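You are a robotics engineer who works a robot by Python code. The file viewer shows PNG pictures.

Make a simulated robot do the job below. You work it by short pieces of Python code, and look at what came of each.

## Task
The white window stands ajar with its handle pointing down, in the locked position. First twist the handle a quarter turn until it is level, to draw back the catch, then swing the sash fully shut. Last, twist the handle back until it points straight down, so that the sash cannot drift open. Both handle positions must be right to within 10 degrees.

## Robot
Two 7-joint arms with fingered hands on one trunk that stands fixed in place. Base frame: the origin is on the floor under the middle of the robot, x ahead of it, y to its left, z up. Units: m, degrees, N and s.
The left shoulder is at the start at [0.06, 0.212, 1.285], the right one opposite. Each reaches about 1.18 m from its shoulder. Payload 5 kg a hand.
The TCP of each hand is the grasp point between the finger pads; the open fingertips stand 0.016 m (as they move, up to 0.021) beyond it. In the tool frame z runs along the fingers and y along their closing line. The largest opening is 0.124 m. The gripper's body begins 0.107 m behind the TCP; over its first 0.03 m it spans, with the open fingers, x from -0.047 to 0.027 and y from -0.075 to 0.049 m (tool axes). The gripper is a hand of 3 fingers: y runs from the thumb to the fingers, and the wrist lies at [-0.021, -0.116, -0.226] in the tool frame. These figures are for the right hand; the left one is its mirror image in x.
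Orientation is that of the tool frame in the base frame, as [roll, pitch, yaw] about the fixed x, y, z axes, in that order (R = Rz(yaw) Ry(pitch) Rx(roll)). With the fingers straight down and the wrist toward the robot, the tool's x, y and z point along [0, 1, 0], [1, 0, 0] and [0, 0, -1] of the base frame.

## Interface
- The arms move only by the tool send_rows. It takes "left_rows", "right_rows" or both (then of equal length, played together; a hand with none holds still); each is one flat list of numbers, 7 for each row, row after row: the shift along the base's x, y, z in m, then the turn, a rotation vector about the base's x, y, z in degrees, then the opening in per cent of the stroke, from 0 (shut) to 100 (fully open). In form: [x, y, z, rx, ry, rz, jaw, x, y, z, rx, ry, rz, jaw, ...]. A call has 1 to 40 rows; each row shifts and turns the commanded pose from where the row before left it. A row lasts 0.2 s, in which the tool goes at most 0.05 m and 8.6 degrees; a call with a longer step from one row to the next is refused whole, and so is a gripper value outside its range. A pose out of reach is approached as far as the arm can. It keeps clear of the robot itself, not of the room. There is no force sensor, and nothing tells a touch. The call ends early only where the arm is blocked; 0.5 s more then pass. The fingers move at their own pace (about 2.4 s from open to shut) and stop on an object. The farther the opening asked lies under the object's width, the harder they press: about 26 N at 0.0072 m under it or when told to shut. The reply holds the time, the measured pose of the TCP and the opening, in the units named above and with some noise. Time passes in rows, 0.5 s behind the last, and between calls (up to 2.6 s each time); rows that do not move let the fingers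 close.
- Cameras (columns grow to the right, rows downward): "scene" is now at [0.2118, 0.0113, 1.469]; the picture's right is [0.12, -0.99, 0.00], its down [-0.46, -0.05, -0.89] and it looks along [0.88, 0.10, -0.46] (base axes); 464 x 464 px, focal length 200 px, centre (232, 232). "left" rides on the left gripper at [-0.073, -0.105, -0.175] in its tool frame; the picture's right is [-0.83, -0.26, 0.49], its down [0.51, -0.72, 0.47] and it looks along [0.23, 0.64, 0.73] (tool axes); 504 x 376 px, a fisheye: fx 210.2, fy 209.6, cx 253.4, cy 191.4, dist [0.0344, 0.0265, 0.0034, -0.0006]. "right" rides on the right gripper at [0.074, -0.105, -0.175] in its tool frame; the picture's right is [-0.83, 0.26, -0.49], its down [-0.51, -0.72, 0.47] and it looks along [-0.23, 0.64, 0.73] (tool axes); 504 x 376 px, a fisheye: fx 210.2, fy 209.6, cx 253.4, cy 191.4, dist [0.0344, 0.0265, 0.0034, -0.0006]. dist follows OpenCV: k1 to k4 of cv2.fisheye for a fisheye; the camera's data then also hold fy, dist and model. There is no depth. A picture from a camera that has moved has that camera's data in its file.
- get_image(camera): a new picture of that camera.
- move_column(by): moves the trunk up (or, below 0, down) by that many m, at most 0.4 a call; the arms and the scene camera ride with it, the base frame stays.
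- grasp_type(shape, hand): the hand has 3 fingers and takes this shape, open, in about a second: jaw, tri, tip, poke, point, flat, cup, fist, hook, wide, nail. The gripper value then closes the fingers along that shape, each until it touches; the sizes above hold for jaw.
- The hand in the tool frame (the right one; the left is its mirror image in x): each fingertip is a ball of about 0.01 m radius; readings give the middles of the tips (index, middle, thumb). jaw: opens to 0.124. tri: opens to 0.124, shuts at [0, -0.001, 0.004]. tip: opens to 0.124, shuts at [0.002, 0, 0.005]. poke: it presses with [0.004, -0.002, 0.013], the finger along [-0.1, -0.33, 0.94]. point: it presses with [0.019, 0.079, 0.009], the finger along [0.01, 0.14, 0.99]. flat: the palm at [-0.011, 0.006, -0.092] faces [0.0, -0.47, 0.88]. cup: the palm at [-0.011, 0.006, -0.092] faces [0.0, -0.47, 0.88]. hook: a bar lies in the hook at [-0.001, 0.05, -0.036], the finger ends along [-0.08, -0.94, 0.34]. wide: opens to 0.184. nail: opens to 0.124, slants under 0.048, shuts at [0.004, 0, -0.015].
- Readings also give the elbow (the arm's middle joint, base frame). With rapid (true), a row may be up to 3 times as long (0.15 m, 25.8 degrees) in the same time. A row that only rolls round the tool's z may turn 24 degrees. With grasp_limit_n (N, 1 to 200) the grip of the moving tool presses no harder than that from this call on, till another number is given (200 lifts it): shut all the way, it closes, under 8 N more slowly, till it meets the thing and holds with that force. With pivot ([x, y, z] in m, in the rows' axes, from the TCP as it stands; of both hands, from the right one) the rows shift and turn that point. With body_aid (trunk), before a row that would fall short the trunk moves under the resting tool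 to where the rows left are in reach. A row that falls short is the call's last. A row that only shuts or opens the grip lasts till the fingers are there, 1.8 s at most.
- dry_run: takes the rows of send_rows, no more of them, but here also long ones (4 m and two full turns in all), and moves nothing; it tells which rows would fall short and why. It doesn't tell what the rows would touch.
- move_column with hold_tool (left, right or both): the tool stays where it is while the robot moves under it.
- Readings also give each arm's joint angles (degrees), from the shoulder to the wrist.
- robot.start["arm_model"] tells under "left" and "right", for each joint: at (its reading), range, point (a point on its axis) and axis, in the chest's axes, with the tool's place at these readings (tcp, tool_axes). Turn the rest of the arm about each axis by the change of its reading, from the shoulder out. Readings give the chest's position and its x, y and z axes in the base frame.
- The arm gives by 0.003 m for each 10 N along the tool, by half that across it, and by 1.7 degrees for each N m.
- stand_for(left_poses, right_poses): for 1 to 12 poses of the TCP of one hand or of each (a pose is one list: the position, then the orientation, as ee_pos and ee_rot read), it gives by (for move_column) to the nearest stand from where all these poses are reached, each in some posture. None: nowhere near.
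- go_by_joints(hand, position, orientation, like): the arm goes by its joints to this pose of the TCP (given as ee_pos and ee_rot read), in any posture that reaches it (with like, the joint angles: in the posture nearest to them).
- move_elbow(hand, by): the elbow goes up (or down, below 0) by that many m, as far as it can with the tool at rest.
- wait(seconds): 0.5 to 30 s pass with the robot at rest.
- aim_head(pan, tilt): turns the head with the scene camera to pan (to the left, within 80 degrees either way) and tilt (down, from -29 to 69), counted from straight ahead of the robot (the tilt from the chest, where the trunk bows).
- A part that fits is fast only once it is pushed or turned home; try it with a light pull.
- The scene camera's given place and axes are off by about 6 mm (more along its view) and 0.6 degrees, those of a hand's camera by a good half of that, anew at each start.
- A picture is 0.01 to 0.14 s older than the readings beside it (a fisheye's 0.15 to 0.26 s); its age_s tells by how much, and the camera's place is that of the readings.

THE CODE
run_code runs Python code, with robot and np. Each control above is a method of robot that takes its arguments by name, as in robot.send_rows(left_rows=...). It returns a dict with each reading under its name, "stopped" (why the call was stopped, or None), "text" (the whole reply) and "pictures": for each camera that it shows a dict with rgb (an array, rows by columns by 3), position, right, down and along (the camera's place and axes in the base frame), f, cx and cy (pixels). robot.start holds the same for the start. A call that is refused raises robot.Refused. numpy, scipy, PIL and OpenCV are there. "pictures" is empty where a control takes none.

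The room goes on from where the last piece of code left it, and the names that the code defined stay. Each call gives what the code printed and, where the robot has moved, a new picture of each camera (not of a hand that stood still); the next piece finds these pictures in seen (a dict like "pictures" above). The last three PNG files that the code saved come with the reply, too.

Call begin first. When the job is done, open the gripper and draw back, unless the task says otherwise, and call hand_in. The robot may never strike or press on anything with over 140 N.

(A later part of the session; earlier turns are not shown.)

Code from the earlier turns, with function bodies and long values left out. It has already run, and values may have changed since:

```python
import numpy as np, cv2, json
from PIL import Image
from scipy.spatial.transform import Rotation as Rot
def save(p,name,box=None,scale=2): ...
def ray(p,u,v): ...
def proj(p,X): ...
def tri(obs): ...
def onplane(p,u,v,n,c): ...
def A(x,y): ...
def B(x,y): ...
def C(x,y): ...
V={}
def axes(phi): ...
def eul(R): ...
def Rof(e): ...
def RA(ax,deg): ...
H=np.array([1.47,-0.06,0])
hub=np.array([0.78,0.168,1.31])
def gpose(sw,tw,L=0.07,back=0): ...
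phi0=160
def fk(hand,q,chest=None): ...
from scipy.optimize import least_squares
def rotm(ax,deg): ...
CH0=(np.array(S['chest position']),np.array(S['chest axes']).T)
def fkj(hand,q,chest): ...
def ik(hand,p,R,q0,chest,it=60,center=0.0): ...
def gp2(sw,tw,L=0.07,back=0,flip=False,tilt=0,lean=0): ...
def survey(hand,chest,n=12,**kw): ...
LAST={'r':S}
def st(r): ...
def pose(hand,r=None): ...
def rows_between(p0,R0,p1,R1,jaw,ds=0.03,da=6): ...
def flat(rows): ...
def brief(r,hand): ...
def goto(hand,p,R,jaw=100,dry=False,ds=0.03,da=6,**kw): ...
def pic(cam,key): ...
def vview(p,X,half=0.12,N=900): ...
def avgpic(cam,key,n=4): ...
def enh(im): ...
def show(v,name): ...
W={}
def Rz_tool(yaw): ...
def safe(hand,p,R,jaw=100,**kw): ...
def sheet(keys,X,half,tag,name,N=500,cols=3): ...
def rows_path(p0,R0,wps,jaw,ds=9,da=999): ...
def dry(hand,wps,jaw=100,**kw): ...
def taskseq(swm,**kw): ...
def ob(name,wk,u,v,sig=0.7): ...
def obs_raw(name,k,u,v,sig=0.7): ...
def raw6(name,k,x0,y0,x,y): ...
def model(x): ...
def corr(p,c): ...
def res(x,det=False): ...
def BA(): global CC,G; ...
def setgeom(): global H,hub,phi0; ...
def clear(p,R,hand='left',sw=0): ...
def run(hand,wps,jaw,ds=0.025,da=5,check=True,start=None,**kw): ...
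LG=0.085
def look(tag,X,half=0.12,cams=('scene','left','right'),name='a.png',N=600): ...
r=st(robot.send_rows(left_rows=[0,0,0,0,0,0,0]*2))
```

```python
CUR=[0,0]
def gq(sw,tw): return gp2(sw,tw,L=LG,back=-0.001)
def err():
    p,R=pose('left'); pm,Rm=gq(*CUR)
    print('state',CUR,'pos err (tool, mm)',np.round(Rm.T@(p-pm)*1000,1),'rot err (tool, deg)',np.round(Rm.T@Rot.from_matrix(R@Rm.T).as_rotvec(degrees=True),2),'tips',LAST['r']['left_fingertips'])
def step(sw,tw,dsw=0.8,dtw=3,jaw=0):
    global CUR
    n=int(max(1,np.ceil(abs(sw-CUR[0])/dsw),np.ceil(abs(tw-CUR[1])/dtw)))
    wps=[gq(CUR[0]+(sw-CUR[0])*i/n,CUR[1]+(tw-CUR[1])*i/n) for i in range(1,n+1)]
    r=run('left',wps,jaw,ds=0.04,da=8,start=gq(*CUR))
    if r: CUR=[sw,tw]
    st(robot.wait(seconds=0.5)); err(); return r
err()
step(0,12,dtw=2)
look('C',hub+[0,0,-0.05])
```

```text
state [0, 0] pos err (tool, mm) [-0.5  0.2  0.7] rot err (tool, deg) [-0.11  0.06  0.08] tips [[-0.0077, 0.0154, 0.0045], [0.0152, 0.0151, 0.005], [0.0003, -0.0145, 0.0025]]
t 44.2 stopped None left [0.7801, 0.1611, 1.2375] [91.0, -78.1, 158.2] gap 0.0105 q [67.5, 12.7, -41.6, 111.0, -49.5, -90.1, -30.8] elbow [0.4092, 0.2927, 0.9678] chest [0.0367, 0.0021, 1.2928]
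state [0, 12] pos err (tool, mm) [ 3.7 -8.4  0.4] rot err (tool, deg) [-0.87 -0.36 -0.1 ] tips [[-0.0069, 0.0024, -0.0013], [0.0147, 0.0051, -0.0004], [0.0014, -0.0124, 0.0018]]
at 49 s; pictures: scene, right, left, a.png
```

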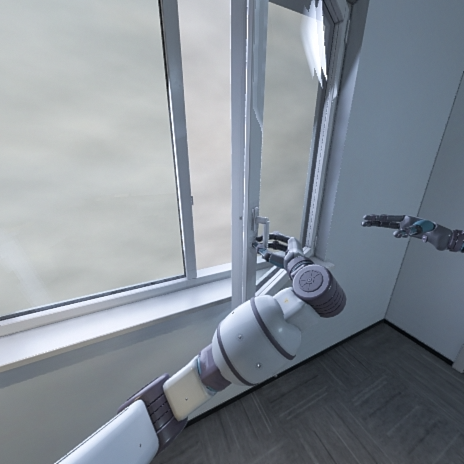

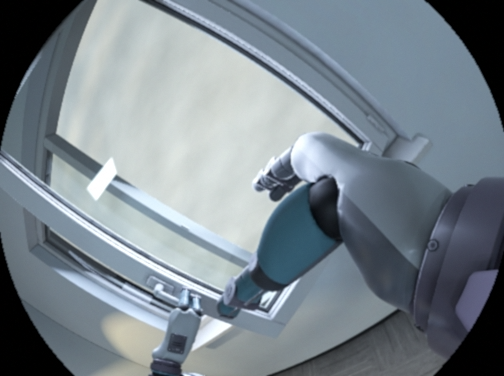

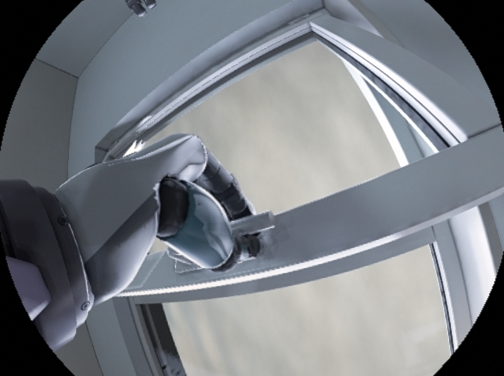

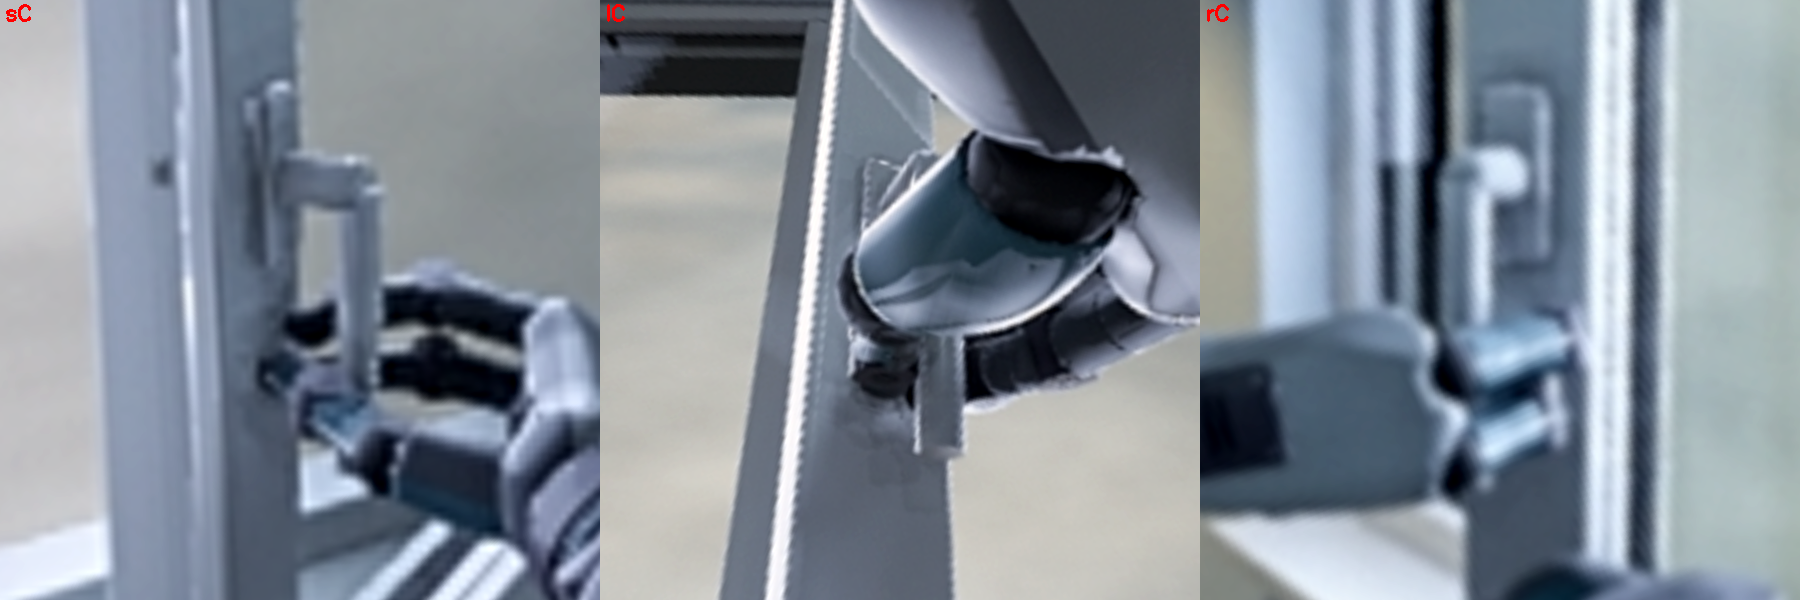

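```python
step(0,0,dtw=3)
look('D',hub+[0,0,-0.05])
```

```text
t 52.4 stopped None left [0.7733, 0.1627, 1.2328] [176.1, -89.7, 73.4] gap 0.005 q [68.5, 12.1, -40.5, 112.6, -43.5, -95.7, -42.7] elbow [0.4153, 0.2887, 0.9717] chest [0.0416, -0.001, 1.2938]
state [0, 0] pos err (tool, mm) [-0.6  0.8 -0.3] rot err (tool, deg) [-0.31 -0.3  -0.02] tips [[-0.0083, 0.0039, 0.0019], [0.0161, 0.0048, 0.0023], [0.002, -0.0061, 0.001]]
at 53 s; pictures: scene, right, left, a.png
```

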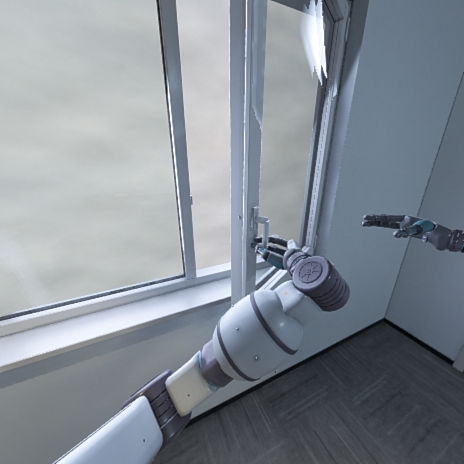

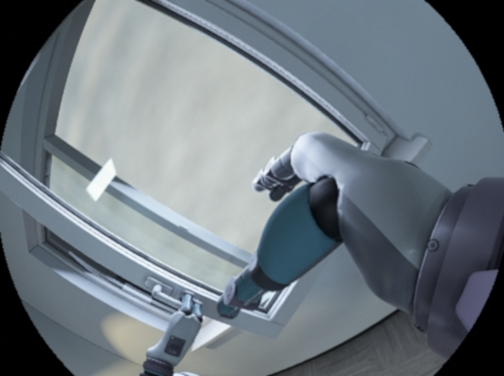

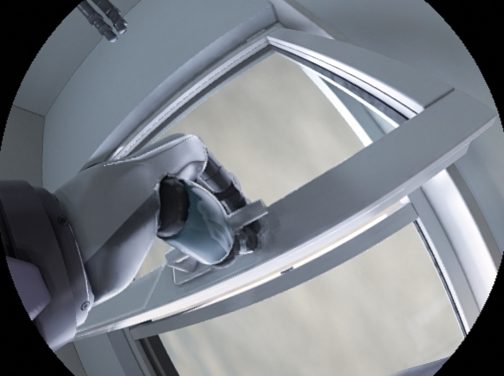

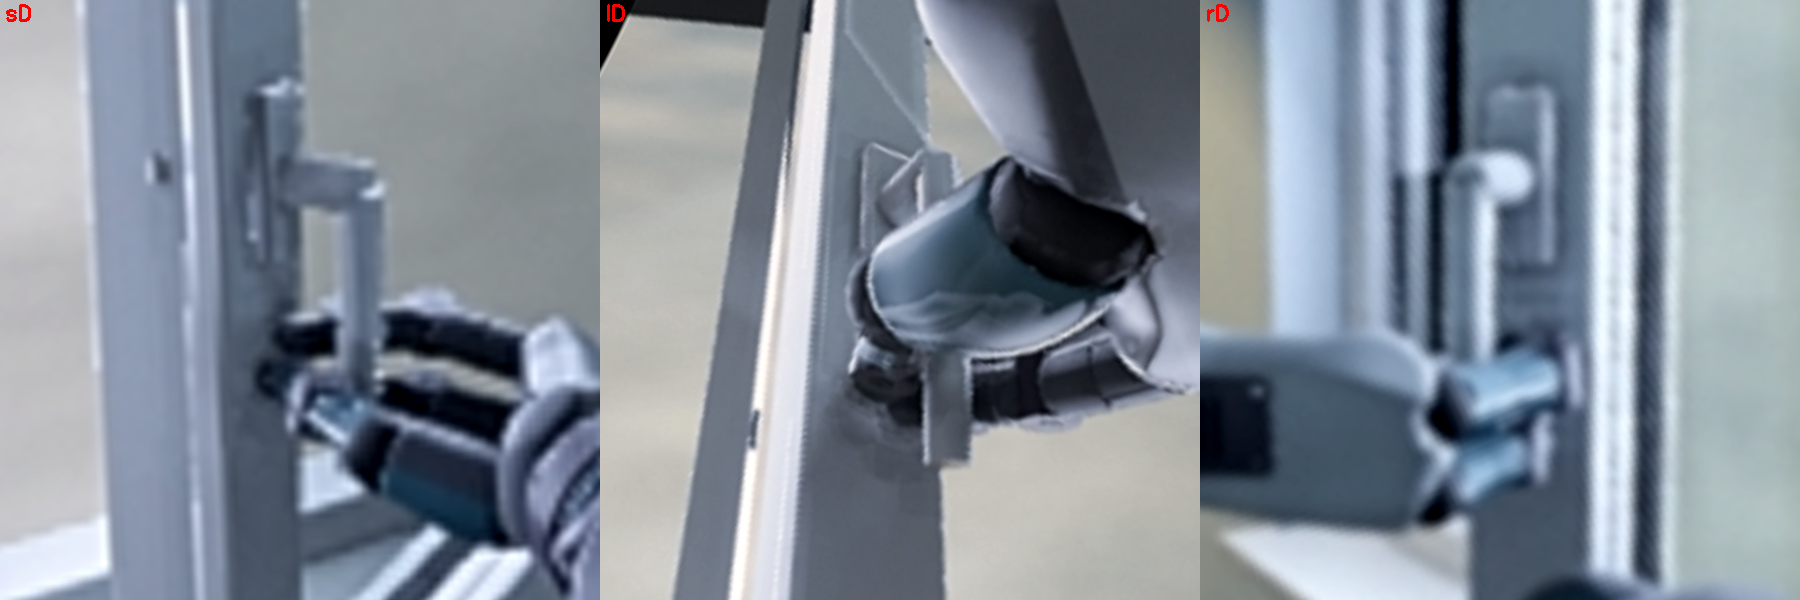

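```python
s,n=axes(phi0)
r=st(robot.send_rows(left_rows=flat([list(-n*0.003)+[0,0,0,25]]*3))); brief(r,'left')
r=st(robot.send_rows(left_rows=flat([[0,0,0,0,0,0,55]]))); brief(r,'left')
r=run('left',[gp2(-2,0,L=LG,back=0.05)],55,ds=0.015)
st(robot.wait(seconds=0.7))
look('E',hub+[0,0,-0.05])
def taskseq2(sw0,swm,twm=-90,**kw):
    t=[(sw0,twm*a/6) for a in range(7)]+[(sw0+(swm-sw0)*f,twm) for f in (.25,.5,.75,1)]+[(swm,twm*a/6) for a in range(5,-1,-1)]
    return [gp2(*x,**kw) for x in t]
print(dry('left',taskseq2(-2,27,L=LG)))
q=np.array(LAST['r']['left_joint angles'])
for p,R in taskseq2(-2,26,L=LG):
    q,e,m=ik('left',p,R,q,CH0,center=.3); print(np.round(q),round(e,4),fkj('left',q,CH0)[2][3])
```

```text
t 53.9 stopped None left [0.7705, 0.1561, 1.2325] [176.1, -89.7, 73.5] gap 0.0288 q [68.6, 11.4, -41.0, 112.5, -44.2, -96.3, -42.8] elbow [0.4177, 0.2818, 0.9754] chest [0.0418, -0.001, 1.2938]
t 55.0 stopped None left [0.7705, 0.1562, 1.2324] [176.1, -89.7, 73.5] gap 0.0647 q [68.6, 11.4, -41.0, 112.5, -44.2, -96.3, -42.8] elbow [0.4177, 0.2818, 0.9754] chest [0.0418, -0.001, 1.2938]
t 56.4 stopped None left [0.7504, 0.0894, 1.2345] [10.1, -89.6, -118.1] gap 0.0646 q [70.6, 5.2, -46.2, 108.9, -50.9, -101.6, -42.7] elbow [0.4305, 0.2309, 0.9791] chest [0.0422, -0.0004, 1.2926]
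17 rows: left hand would fall short: row 6, 7, 8 (row 6: joint 2, 6 at its end (1 is at the shoulder); short by 0.005 m and 3.0 degrees; another posture of the arm reaches the last pose; with body_aid the robot looks for a place from which the rows are in reach)
[ 63.   2. -35. 111. -54. -91. -49.] 0.0 [0.3932 0.2049 0.9399]
[ 63.  -4. -30. 113. -53. -96. -68.] 0.0 [0.3882 0.1646 0.9383]
[  63.   -9.  -25.  113.  -54. -102.  -86.] 0.0 [0.3884 0.1194 0.9478]
[  65.  -15.  -21.  112.  -59. -108. -104.] 0.0 [0.3918 0.074  0.9673]
[  68.  -21.  -16.  109.  -67. -112. -121.] 0.0 [0.3971 0.0337 0.994 ]
[  70.  -23.  -14.  105.  -74. -115. -135.] 0.0121 [0.4052 0.0177 1.0146]
[  72.  -23.  -12.  102.  -81. -115. -149.] 0.0393 [0.4121 0.0185 1.023 ]
[  76.  -19.   -4.  104.  -73. -114. -158.] 0.0001 [0.4392 0.0507 1.0396]
[  77.   -9.   -0.  104.  -57. -112. -162.] 0.0001 [0.4636 0.1374 1.0368]
[  79.    2.    2.  100.  -39. -109. -162.] 0.0001 [0.476  0.2301 1.0466]
[  82.   22.   -8.   90.  -11. -105. -151.] 0.0 [0.4617 0.3837 1.0863]
[  78.   14.    4.   94.  -13.  -98. -148.] 0.0 [0.462  0.3284 1.0502]
[  75.    9.   11.   97.  -10.  -91. -142.] 0.0 [0.4547 0.296  1.0254]
[  73.    5.   16.   98.   -5.  -83. -136.] 0.0 [0.4461 0.2641 1.0049]
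[  70.    2.   20.   99.    0.  -73. -129.] 0.0 [0.4349 0.2406 0.9869]
[  67.    2.   20.   99.    6.  -63. -118.] 0.0 [0.4181 0.2404 0.9669]
[  65.    2.   18.   98.   10.  -51. -107.] 0.0 [0.404  0.2394 0.9516]
at 57 s; pictures: scene, left, a.png
```

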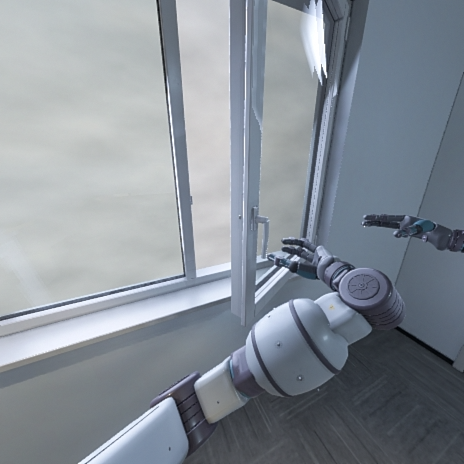

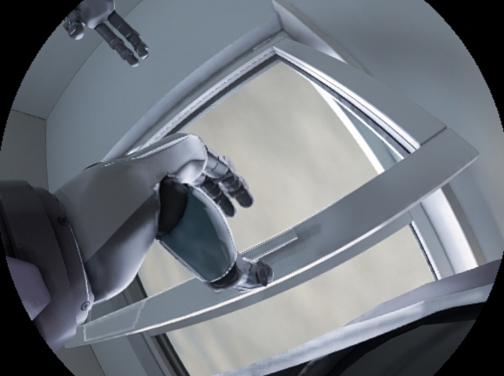

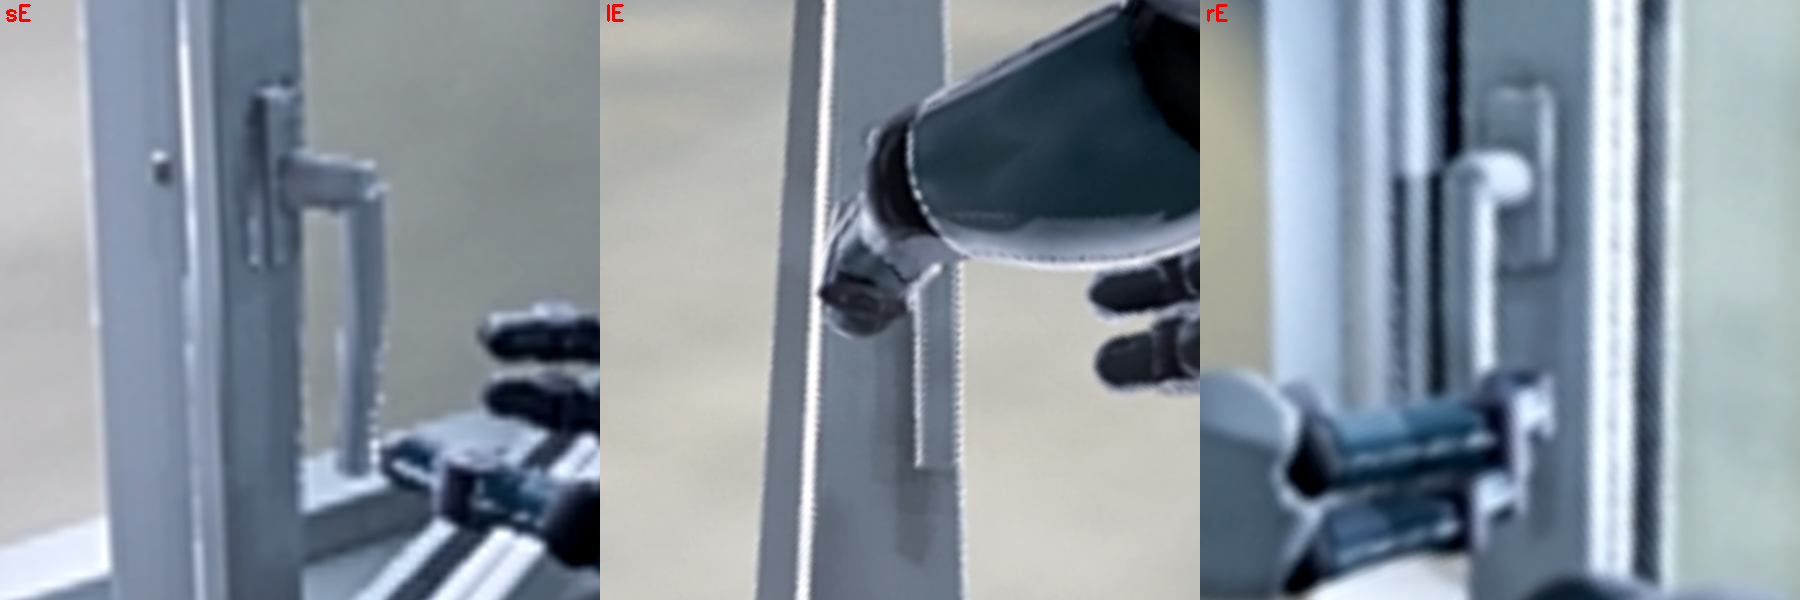

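```python
def spt(nm,sw,tw=0):
    g=G; s,n=axes(g['phi']-sw); Z=np.array([0,0,1.]); f=lambda a,b,z: H+a*s-b*n+z*Z
    Ll=g['zh']-g['ztip']
    return dict(tip=f(g['ah']-Ll*np.sin(np.radians(tw)),g['bt'],g['zh']-Ll*np.cos(np.radians(tw))),ltop=f(g['ah'],g['bf'],g['zlt']),catch=f(g['ac'],g['bc'],g['zc']),sc=f(g['a3'],g['b0'],g['zs']),so=f(g['ao'],g['bo'],g['zo']),
      pTL=f(g['ah']+g['w'],g['bp'],g['zh']+g['h']),pTR=f(g['ah']-g['w'],g['bp'],g['zh']+g['h']),pBL=f(g['ah']+g['w'],g['bp'],g['zh']-g['h']),pBR=f(g['ah']-g['w'],g['bp'],g['zh']-g['h']),gl_fb=f(g['a2'],g['b0'],g['zb']))[nm]
def fitstate(obs,x0=(0,0)):
    f=lambda x: np.concatenate([proj(W[k],spt(nm,*x))-[u,v] for nm,k,u,v in obs]+[[(x[1]-x0[1])*1e-3]])
    sol=least_squares(f,x0); print('sw,tw',sol.x,'res',np.round(sol.fun,1)); return sol.x
print('before');fitstate([('ltop','sA',308,182),('catch','sA',107,158),('tip','lA',293,478),('pTR','rA',378,85)])
print('now');x=fitstate([('ltop','sE',372,191),('tip','sE',354,476),('catch','sE',160,167),('tip','lE',339,466),('pTR','rE',345,88)])
SW0=float(x[0])
for tilt in (5,10,15,20):
    for L in (0.07,0.085):
        print(tilt,L,dry('left',[gp2(SW0,0,L=L,tilt=tilt,back=0.05)]+taskseq2(SW0,27,twm=-93,L=L,tilt=tilt))[:200])
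```

```text
before
sw,tw [ 0.0423 -0.9656] res [ 1.1 -1.   1.   0.3 -0.9  6.4 -0.3 -0.3 -0. ]
now
sw,tw [-2.0522  0.866 ] res [ 0.3 -0.5  2.5 -4.2  0.4  1.9 -2.9  6.2 -1.  -3.5  0. ]
5 0.07 18 rows: left hand would fall short: row 8, 9 (row 8: joint 2, 6 at its end (1 is at the shoulder); short by 0.02 m and 16.0 degrees; another posture of the arm reaches the last pose; with body_aid th
5 0.085 18 rows: left hand would fall short: row 8, 9 (row 8: joint 2, 6 at its end (1 is at the shoulder); short by 0.024 m and 16.0 degrees; another posture of the arm reaches the last pose; with body_aid t
10 0.07 18 rows: left hand would fall short: row 8, 9 (row 8: joint 2, 6 at its end (1 is at the shoulder); short by 0.015 m and 12.0 degrees; another posture of the arm reaches the last pose; with body_aid t
10 0.085 18 rows: left hand would fall short: row 8, 9 (row 8: joint 2, 6 at its end (1 is at the shoulder); short by 0.019 m and 12.0 degrees; another posture of the arm reaches the last pose; with body_aid t
15 0.07 18 rows: left hand would fall short: row 8 (row 8: joint 2, 6 at its end (1 is at the shoulder); short by 0.011 m and 8.0 degrees; another posture of the arm reaches the last pose; with body_aid the r
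15 0.085 18 rows: left hand would fall short: row 8, 9 (row 8: joint 2, 6 at its end (1 is at the shoulder); short by 0.015 m and 10.0 degrees; another posture of the arm reaches the last pose; with body_aid t
20 0.07 18 rows: left hand would fall short: row 8 (row 8: joint 2, 6 at its end (1 is at the shoulder); short by 0.009 m and 7.0 degrees; another posture of the arm reaches the last pose; with body_aid the r
20 0.085 18 rows: left hand would fall short: row 8, 9, 10 (row 8: joint 2, 6 at its end (1 is at the shoulder); short by 0.012 m and 7.0 degrees; another posture of the arm reaches the last pose; with body_ai
at 57 s; pictures: scene
```

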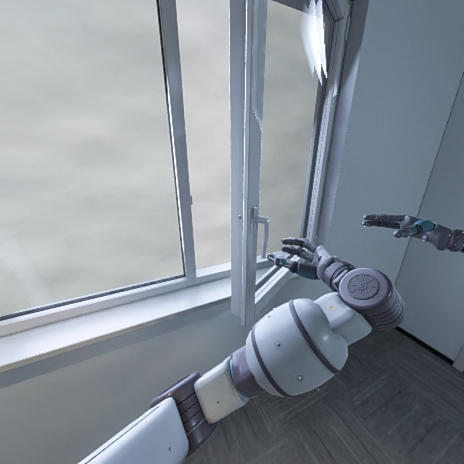

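```python
GK=dict(L=0.085,back=0.003)
def gq(sw,tw): return gp2(sw,tw,**GK)
CUR=[SW0,0]
r=run('left',[gq(*CUR)],45,ds=0.012); st(robot.wait(seconds=0.5))
r=st(robot.send_rows(left_rows=[0,0,0,0,0,0,24]))
r=st(robot.send_rows(left_rows=[0,0,0,0,0,0,0]*2)); brief(r,'left'); err()
hubE=gp2(SW0,0,L=0)[0]
look('F',hubE+[0,0,-0.05],name='a.png')
step(SW0,-5,dtw=1.3)
look('G',hubE+[0,0,-0.05],name='b.png')
```

```text
t 58.4 stopped None left [0.7642, 0.1345, 1.2344] [118.2, -89.7, 134.0] gap 0.056 q [69.8, 9.0, -43.1, 110.4, -47.7, -99.1, -42.2] elbow [0.4291, 0.2646, 0.976] chest [0.0421, -0.0, 1.2929]
t 61.9 stopped None left [0.7644, 0.1352, 1.2343] [90.8, -89.6, 161.2] gap 0.0108 q [69.8, 9.0, -43.1, 110.4, -47.7, -98.9, -42.2] elbow [0.4291, 0.2646, 0.976] chest [0.0424, -0.0002, 1.2929]
state [-2.0522092519349115, 0] pos err (tool, mm) [0.8 0.1 1.2] rot err (tool, deg) [ 0.04 -0.01 -0.4 ] tips [[-0.0093, 0.0152, 0.0056], [0.0153, 0.0146, 0.005], [-0.0016, -0.016, 0.0039]]
t 63.2 stopped None left [0.7621, 0.1352, 1.2328] [-87.5, -85.1, -21.0] gap 0.0107 q [70.2, 8.8, -42.5, 111.2, -45.0, -101.1, -47.3] elbow [0.4283, 0.2636, 0.9776] chest [0.0425, -0.0008, 1.292]
state [-2.0522092519349115, -5] pos err (tool, mm) [-0.6  5.2  0.6] rot err (tool, deg) [-0.46  0.01  0.1 ] tips [[-0.0068, 0.0178, 0.0059], [0.0158, 0.0164, 0.0051], [-0.0009, -0.0127, 0.0023]]
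at 64 s; pictures: scene, left, a.png, b.png
```

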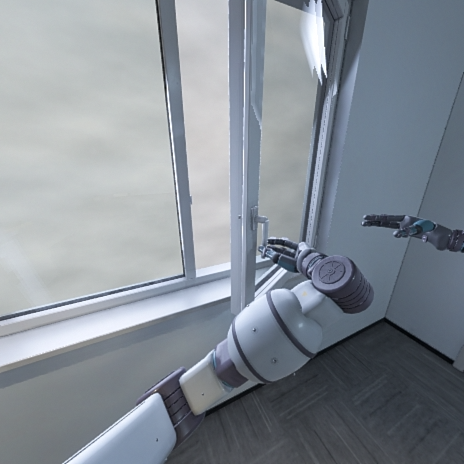

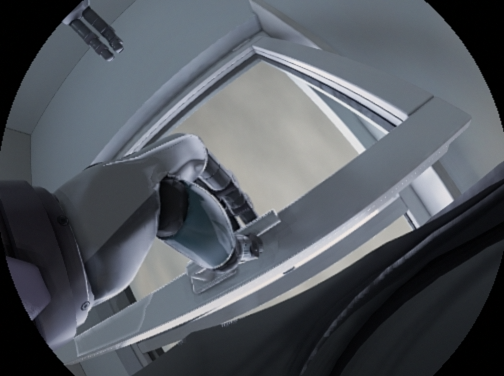

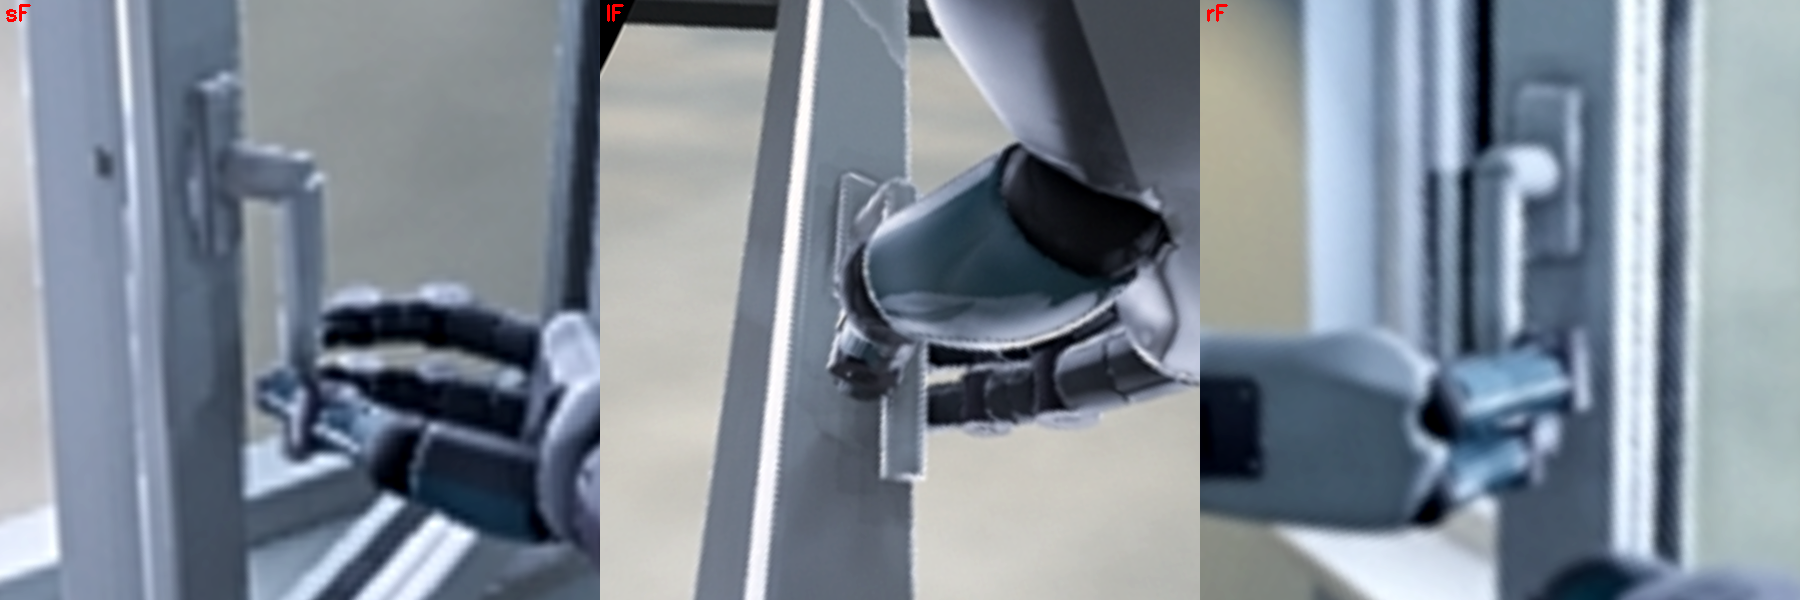

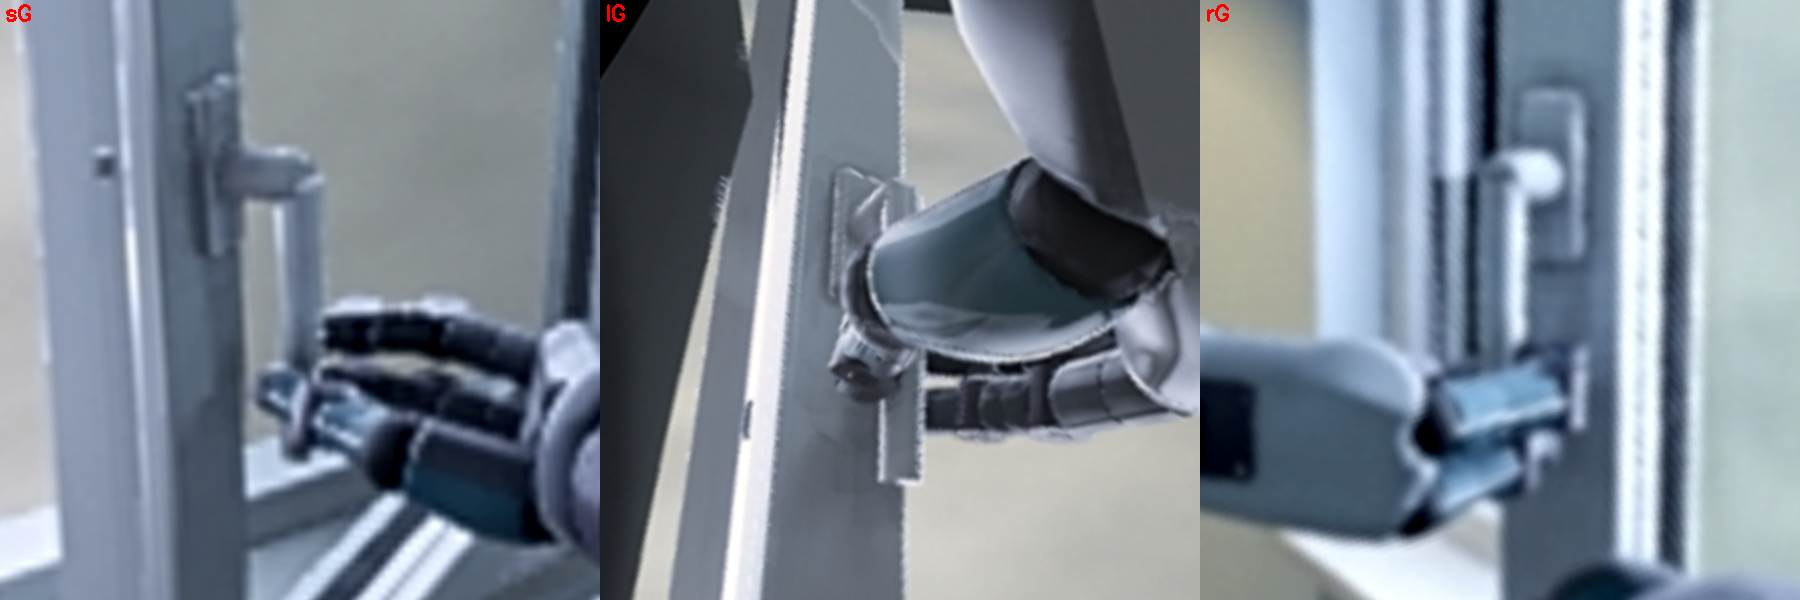

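```python
step(SW0,0,dtw=2)
look('H',hubE+[0,0,-0.05],name='b.png')
def ortho(p,sw,b,res=0.0003,ar=(-0.06,0.06),zr=(0.05,-0.15)):
    s,n=axes(G['phi']-sw); c=H+G['ah']*s-b*n+[0,0,G['zh']]
    u,v=np.meshgrid(np.arange(ar[0],ar[1],res),np.arange(zr[0],zr[1],-res))
    d=c-u[...,None]*s+v[...,None]*np.array([0,0,1.])-p['position']
    c=np.stack([d@p['right'],d@p['down'],d@p['along']],-1)
    if p.get('model')=='fisheye':
        r=np.hypot(c[...,0],c[...,1]); t=np.arctan2(r,c[...,2]); k=p['dist']
        td=t*(1+k[0]*t**2+k[1]*t**4+k[2]*t**6+k[3]*t**8)
        mx=p['cx']+p['f']*td*c[...,0]/r; my=p['cy']+p['fy']*td*c[...,1]/r
    else:
        mx=p['cx']+p['f']*c[...,0]/c[...,2]; my=p['cy']+p['f']*c[...,1]/c[...,2]
    return cv2.remap(p['rgb'],(mx-.5).astype(np.float32),(my-.5).astype(np.float32),cv2.INTER_CUBIC)
ims=[]
for k,sw in [('lB',0),('lC',-2),('lD',-2.05),('lF',-2.05),('lG',-2.05),('lH',-2.05)]:
    im=enh(ortho(corr(V[k],CC['left']),sw,0.042,res=0.00025,ar=(-0.04,0.035))).copy(); cv2.putText(im,k,(5,20),cv2.FONT_HERSHEY_SIMPLEX,0.7,(255,0,0),2)
    im[::8,160]=[255,0,0]; ims.append(im)
Image.fromarray(np.hstack(ims)).save('a.png')
```

```text
t 64.7 stopped None left [0.7635, 0.1336, 1.2337] [-109.5, -89.6, 1.3] gap 0.011 q [69.6, 8.8, -42.8, 110.6, -47.4, -99.0, -42.9] elbow [0.4268, 0.2628, 0.9755] chest [0.0419, -0.0, 1.2917]
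state [-2.0522092519349115, 0] pos err (tool, mm) [ 0.3 -0.1 -0.5] rot err (tool, deg) [-0.16 -0.11  0.38] tips [[-0.0088, 0.0162, 0.0062], [0.0148, 0.0159, 0.0055], [0.0002, -0.0153, 0.0025]]
at 65 s; pictures: scene, left, b.png, a.png
```

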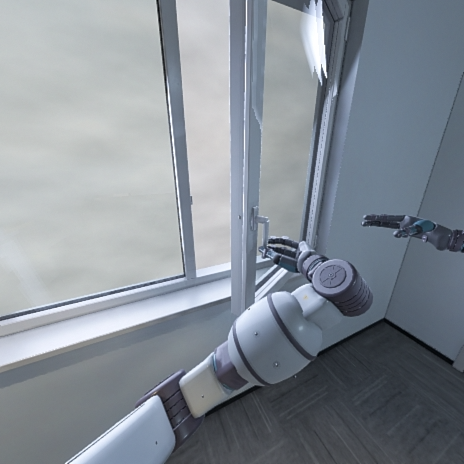

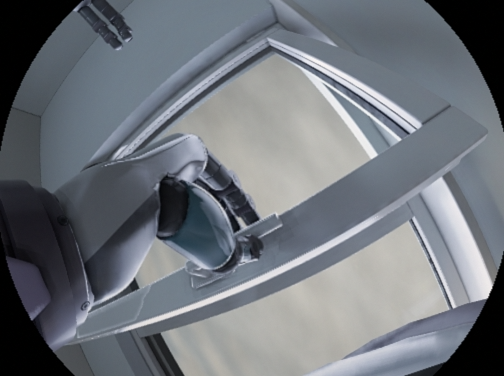

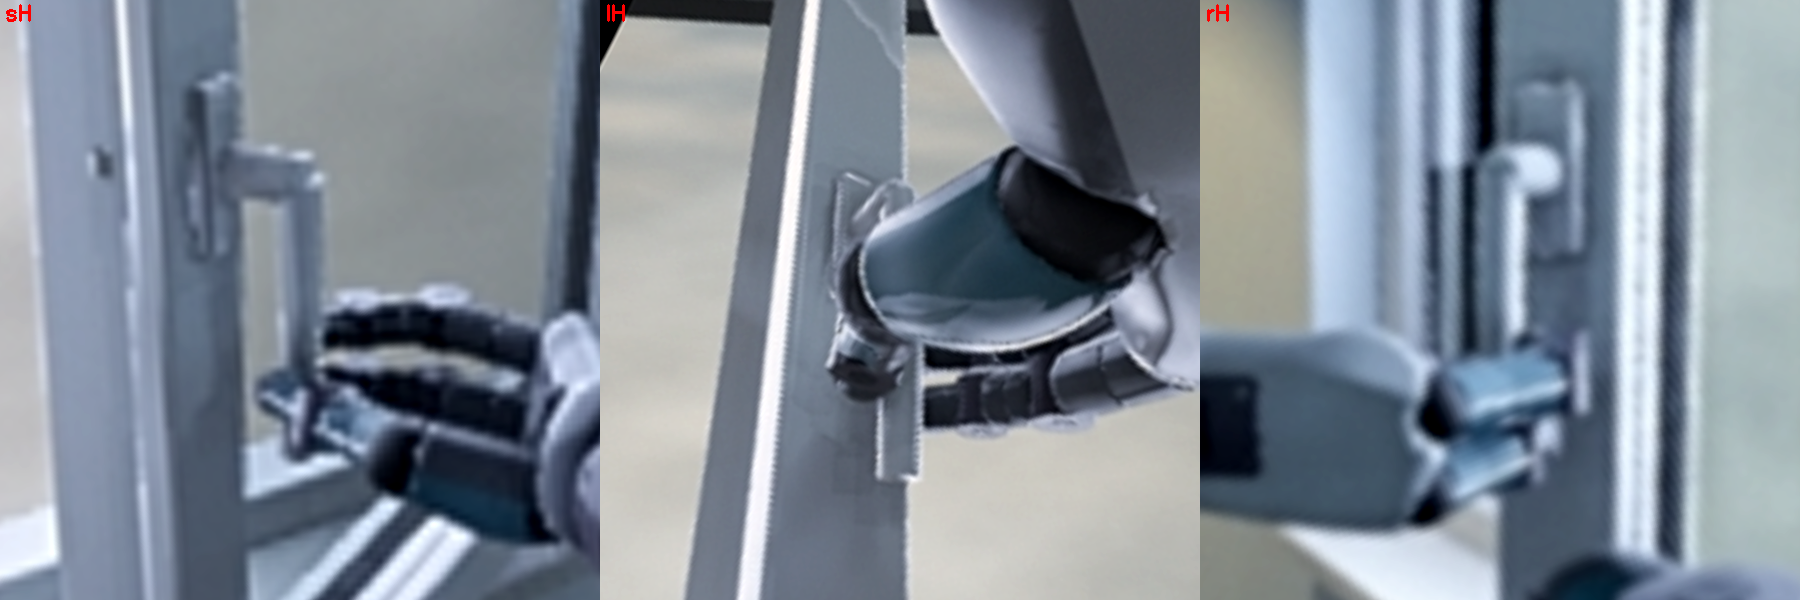

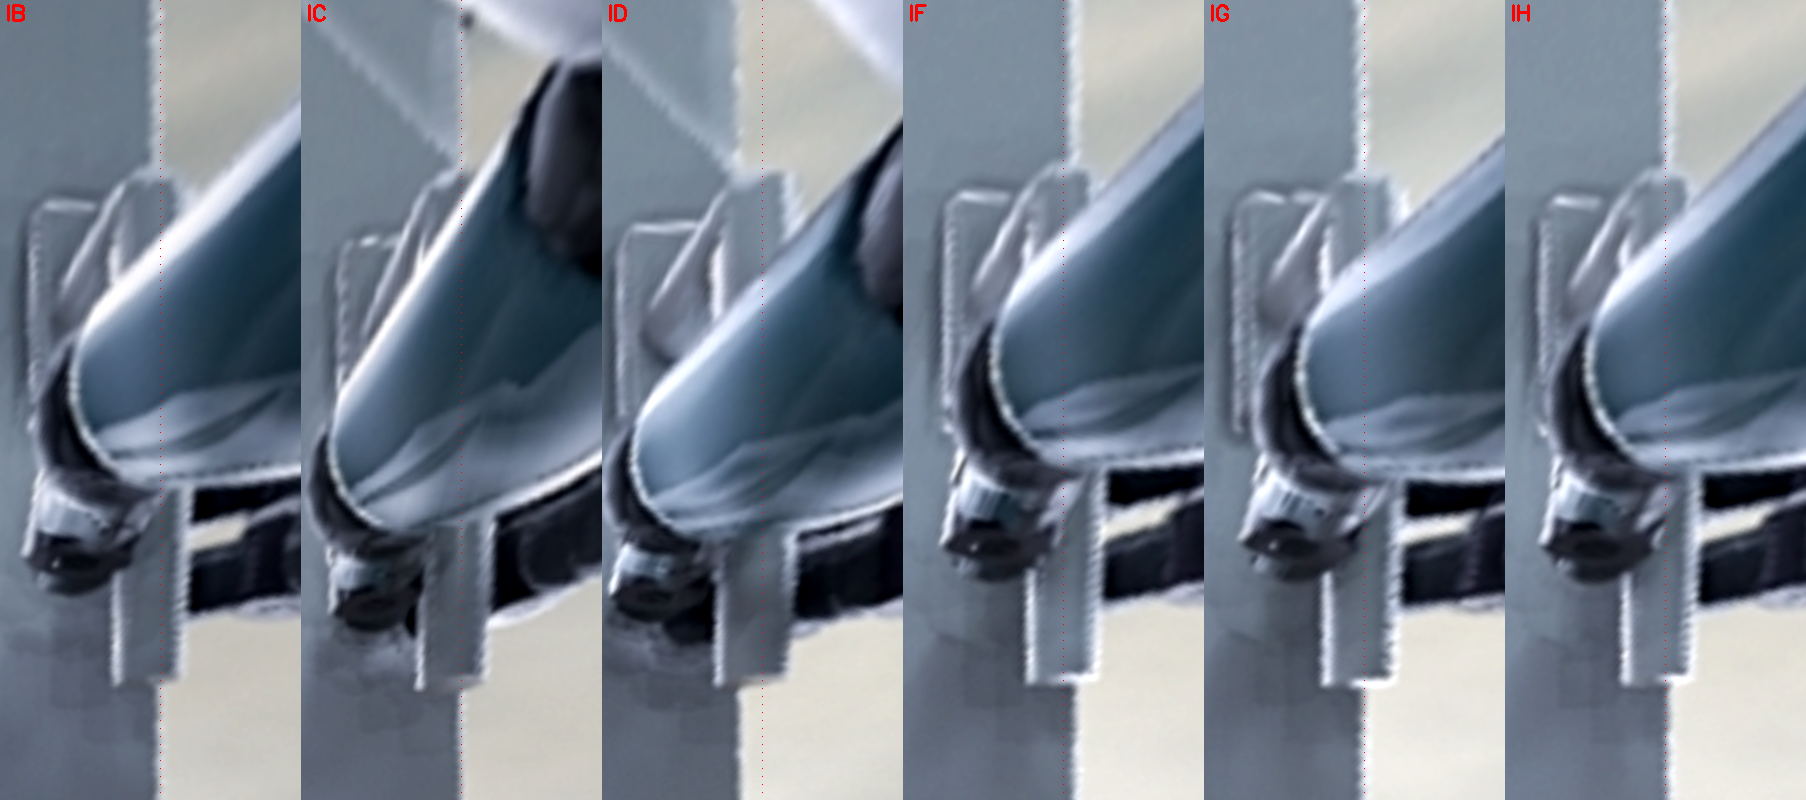

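```python
ims=[]
def strip(tag,sw,ar=(-0.04,0.035)):
    k='l'+tag; avgpic('left',k,2)
    im=enh(ortho(corr(V[k],CC['left']),sw,0.042,res=0.00025,ar=ar)).copy(); cv2.putText(im,k,(5,20),cv2.FONT_HERSHEY_SIMPLEX,0.7,(255,0,0),2); im[::8,160]=[255,0,0]; return im
for tw in (1.5,3,4.5,6):
    step(SW0,tw,dtw=0.8); ims.append(strip('p%g'%tw,SW0))
    p,R=pose('left'); pm,Rm=gq(*CUR); e=Rm.T@(p-pm)
    if abs(e[1])>0.0045: break
Image.fromarray(np.hstack(ims)).save('a.png')
```

```text
t 65.8 stopped None left [0.7645, 0.1332, 1.2342] [90.9, -88.6, 160.9] gap 0.0102 q [69.4, 8.9, -43.1, 110.3, -48.4, -98.1, -41.3] elbow [0.4261, 0.263, 0.9757] chest [0.0407, 0.0006, 1.293]
state [-2.0522092519349115, 1.5] pos err (tool, mm) [ 0.7 -1.3 -0.7] rot err (tool, deg) [-0.16 -0.13  0.21] tips [[-0.008, 0.0147, 0.0055], [0.0148, 0.0159, 0.0055], [0.0002, -0.0154, 0.003]]
t 67.1 stopped None left [0.766, 0.1331, 1.2335] [93.9, -87.5, 158.3] gap 0.0103 q [69.3, 8.8, -43.1, 110.1, -48.9, -97.7, -40.1] elbow [0.4216, 0.26, 0.9771] chest [0.0404, 0.0007, 1.2931]
state [-2.0522092519349115, 3] pos err (tool, mm) [ 0.  -2.1 -0.2] rot err (tool, deg) [ 0.24 -0.16  0.51] tips [[-0.0077, 0.0131, 0.0047], [0.0165, 0.0151, 0.0052], [-0.0004, -0.0173, 0.0029]]
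t 68.3 stopped None left [0.767, 0.134, 1.2344] [90.3, -85.8, 161.7] gap 0.0104 q [69.2, 9.0, -43.3, 109.8, -49.8, -96.9, -38.6] elbow [0.4192, 0.262, 0.9755] chest [0.0401, 0.0013, 1.2916]
state [-2.0522092519349115, 4.5] pos err (tool, mm) [ 1.  -3.6  0.9] rot err (tool, deg) [-0.16 -0.1   0.3 ] tips [[-0.0093, 0.0123, 0.0051], [0.0165, 0.0151, 0.0052], [-0.0008, -0.0181, 0.0022]]
t 69.6 stopped None left [0.7687, 0.1331, 1.2347] [90.3, -84.4, 161.8] gap 0.009 q [69.1, 9.0, -43.3, 109.6, -50.6, -96.2, -37.2] elbow [0.4227, 0.2628, 0.9719] chest [0.0396, 0.0015, 1.2916]
state [-2.0522092519349115, 6] pos err (tool, mm) [ 1.7 -3.9  1. ] rot err (tool, deg) [ 0.36 -0.39  0.31] tips [[-0.0084, 0.0112, 0.0055], [0.0154, 0.0138, 0.0049], [-0.0004, -0.02, 0.0026]]
at 70 s; pictures: scene, left, a.png
```

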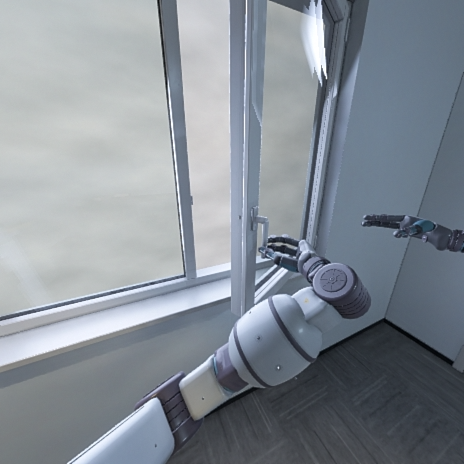

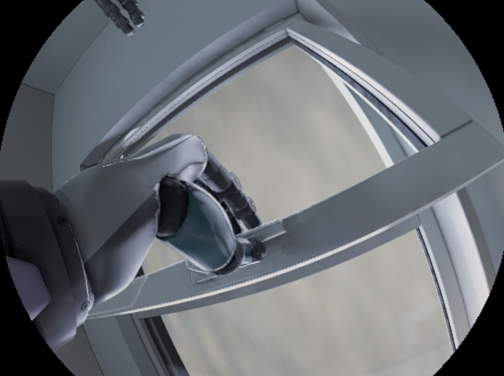

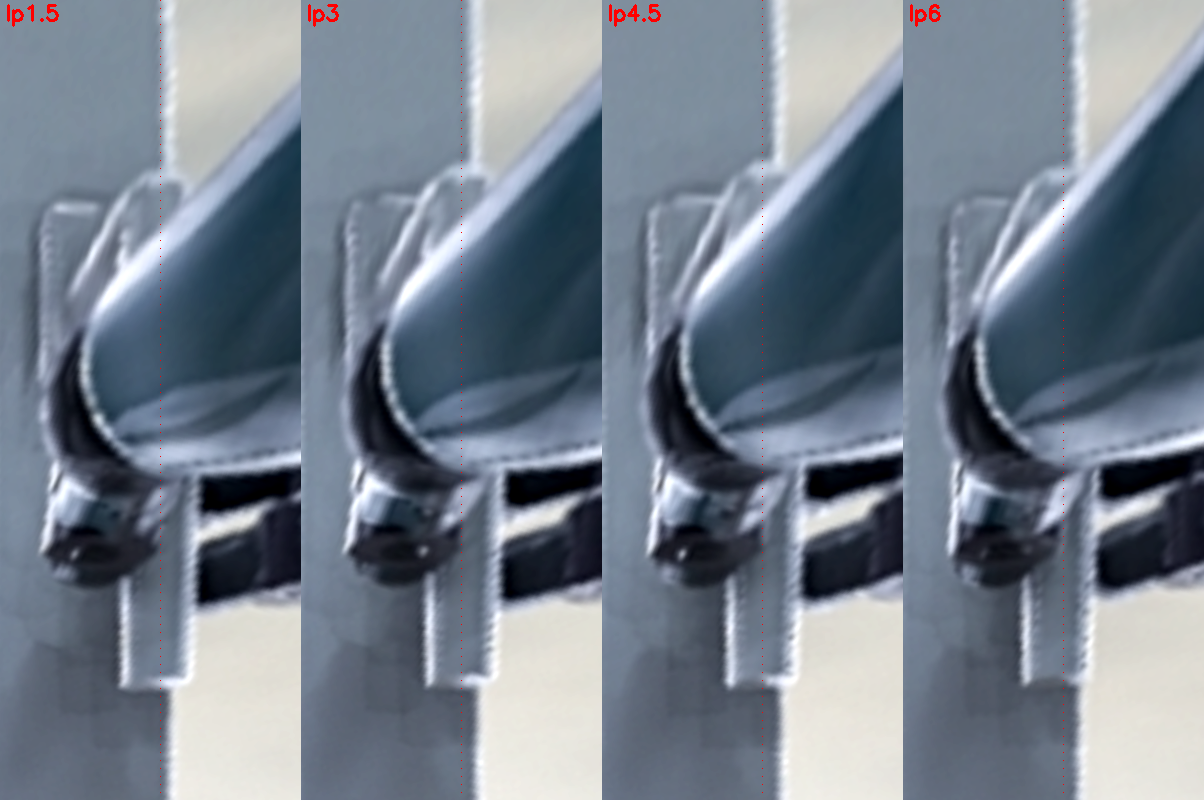

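```python
ims=[]
for tw in (7.5,9,10.5):
    step(SW0,tw,dtw=0.8); ims.append(strip('p%g'%tw,SW0))
    p,R=pose('left'); pm,Rm=gq(*CUR); e=Rm.T@(p-pm)
    if abs(e[1])>0.0055 or LAST['r']['left_fingertips'][0][1]<0.007: break
Image.fromarray(np.hstack(ims)).save('a.png')
look('I',hubE+[0,0,-0.05],name='b.png')
```

```text
t 70.8 stopped None left [0.769, 0.1329, 1.2356] [89.9, -82.8, 162.4] gap 0.0087 q [69.2, 9.4, -43.9, 109.2, -51.1, -95.9, -35.3] elbow [0.4226, 0.2645, 0.9738] chest [0.0384, 0.0014, 1.2931]
state [-2.0522092519349115, 7.5] pos err (tool, mm) [ 2.2 -5.6  0.4] rot err (tool, deg) [0.34 0.06 0.3 ] tips [[-0.0074, 0.0107, 0.005], [0.0149, 0.013, 0.0054], [-0.0008, -0.0198, 0.0033]]
at 71 s; pictures: scene, a.png, b.png
```

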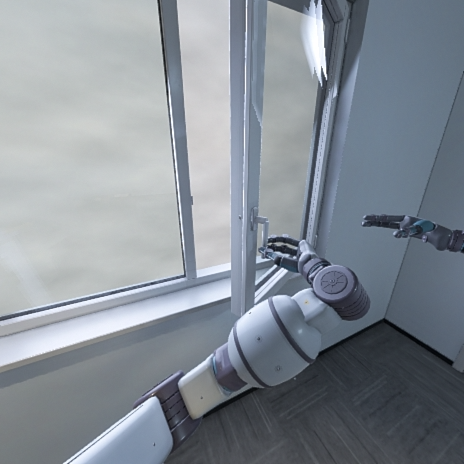

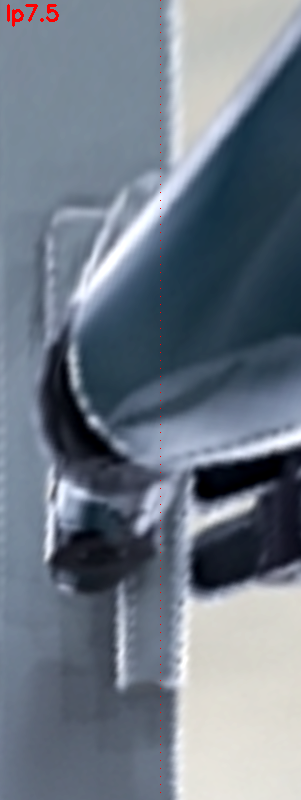

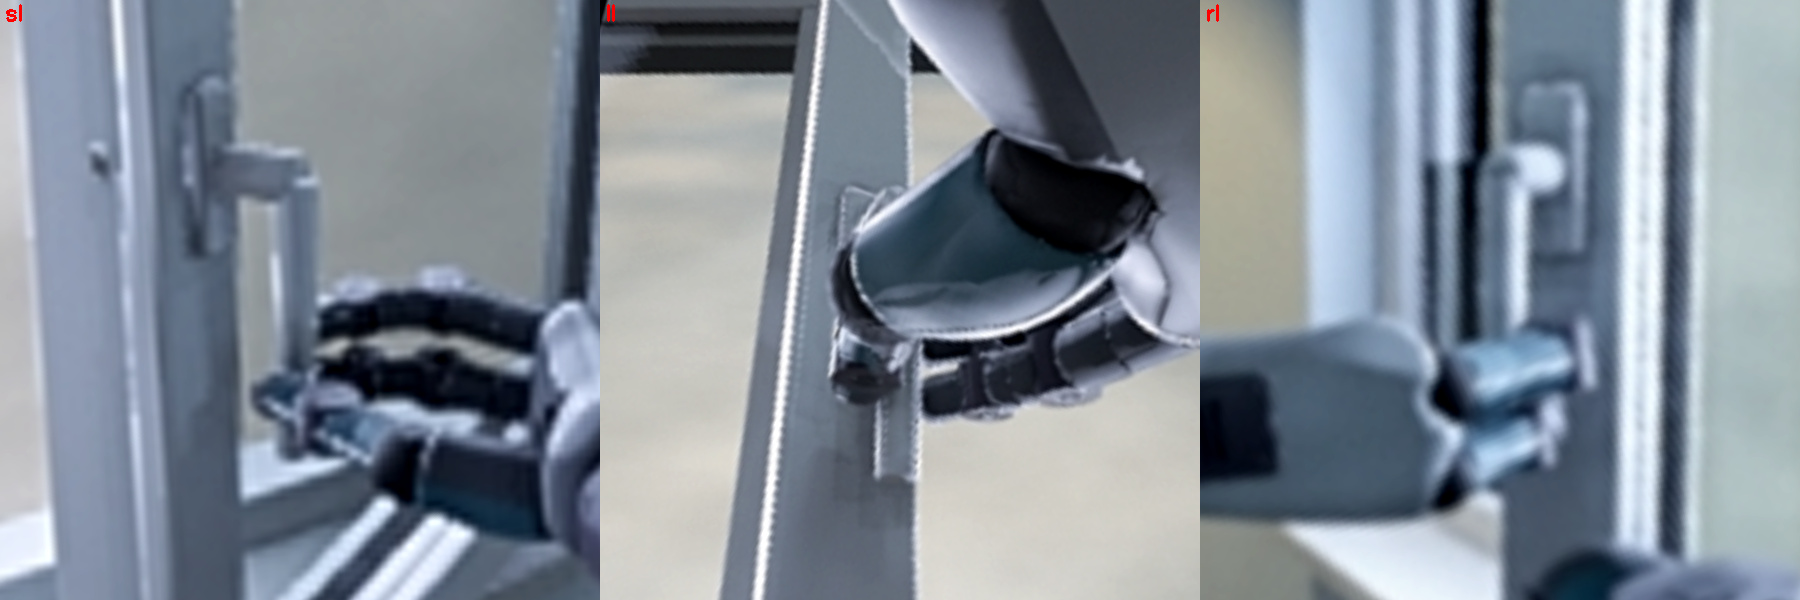

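```python
step(SW0,0,dtw=2)
r=st(robot.send_rows(left_rows=[0,0,0,0,0,0,35])); brief(r,'left')
GK=dict(L=0.102,back=0.003)
r=run('left',[gq(*CUR)],35,ds=0.008); st(robot.wait(seconds=0.5)); err()
look('J',hubE+[0,0,-0.05],name='a.png')
```

```text
t 72.5 stopped None left [0.7638, 0.1353, 1.2346] [-44.9, -90.0, -63.2] gap 0.0089 q [69.6, 9.1, -43.0, 110.6, -47.3, -98.8, -42.5] elbow [0.4259, 0.2643, 0.9792] chest [0.0407, 0.0, 1.2919]
state [-2.0522092519349115, 0] pos err (tool, mm) [ 0.9 -0.5  1.1] rot err (tool, deg) [-0.06  0.    0.  ] tips [[-0.0074, 0.0166, 0.0064], [0.0164, 0.0167, 0.0062], [-0.0031, -0.0122, 0.002]]
t 74.6 stopped None left [0.7638, 0.135, 1.2342] [78.5, -89.7, 173.4] gap 0.0427 q [69.5, 9.1, -43.1, 110.6, -47.5, -98.8, -42.3] elbow [0.4266, 0.264, 0.978] chest [0.0406, 0.0, 1.2927]
t 75.6 stopped None left [0.7663, 0.1337, 1.2162] [-156.0, -89.7, 47.9] gap 0.0428 q [68.2, 9.2, -43.3, 110.1, -47.9, -98.2, -41.1] elbow [0.4182, 0.2649, 0.9708] chest [0.0406, 0.0, 1.2927]
state [-2.0522092519349115, 0] pos err (tool, mm) [-0.4  2.3  0.4] rot err (tool, deg) [-0.16 -0.27  0.12] tips [[-0.0077, 0.0327, 0.0052], [0.0163, 0.0312, 0.0051], [0.0004, -0.0336, 0.0029]]
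at 76 s; pictures: scene, left, a.png
```

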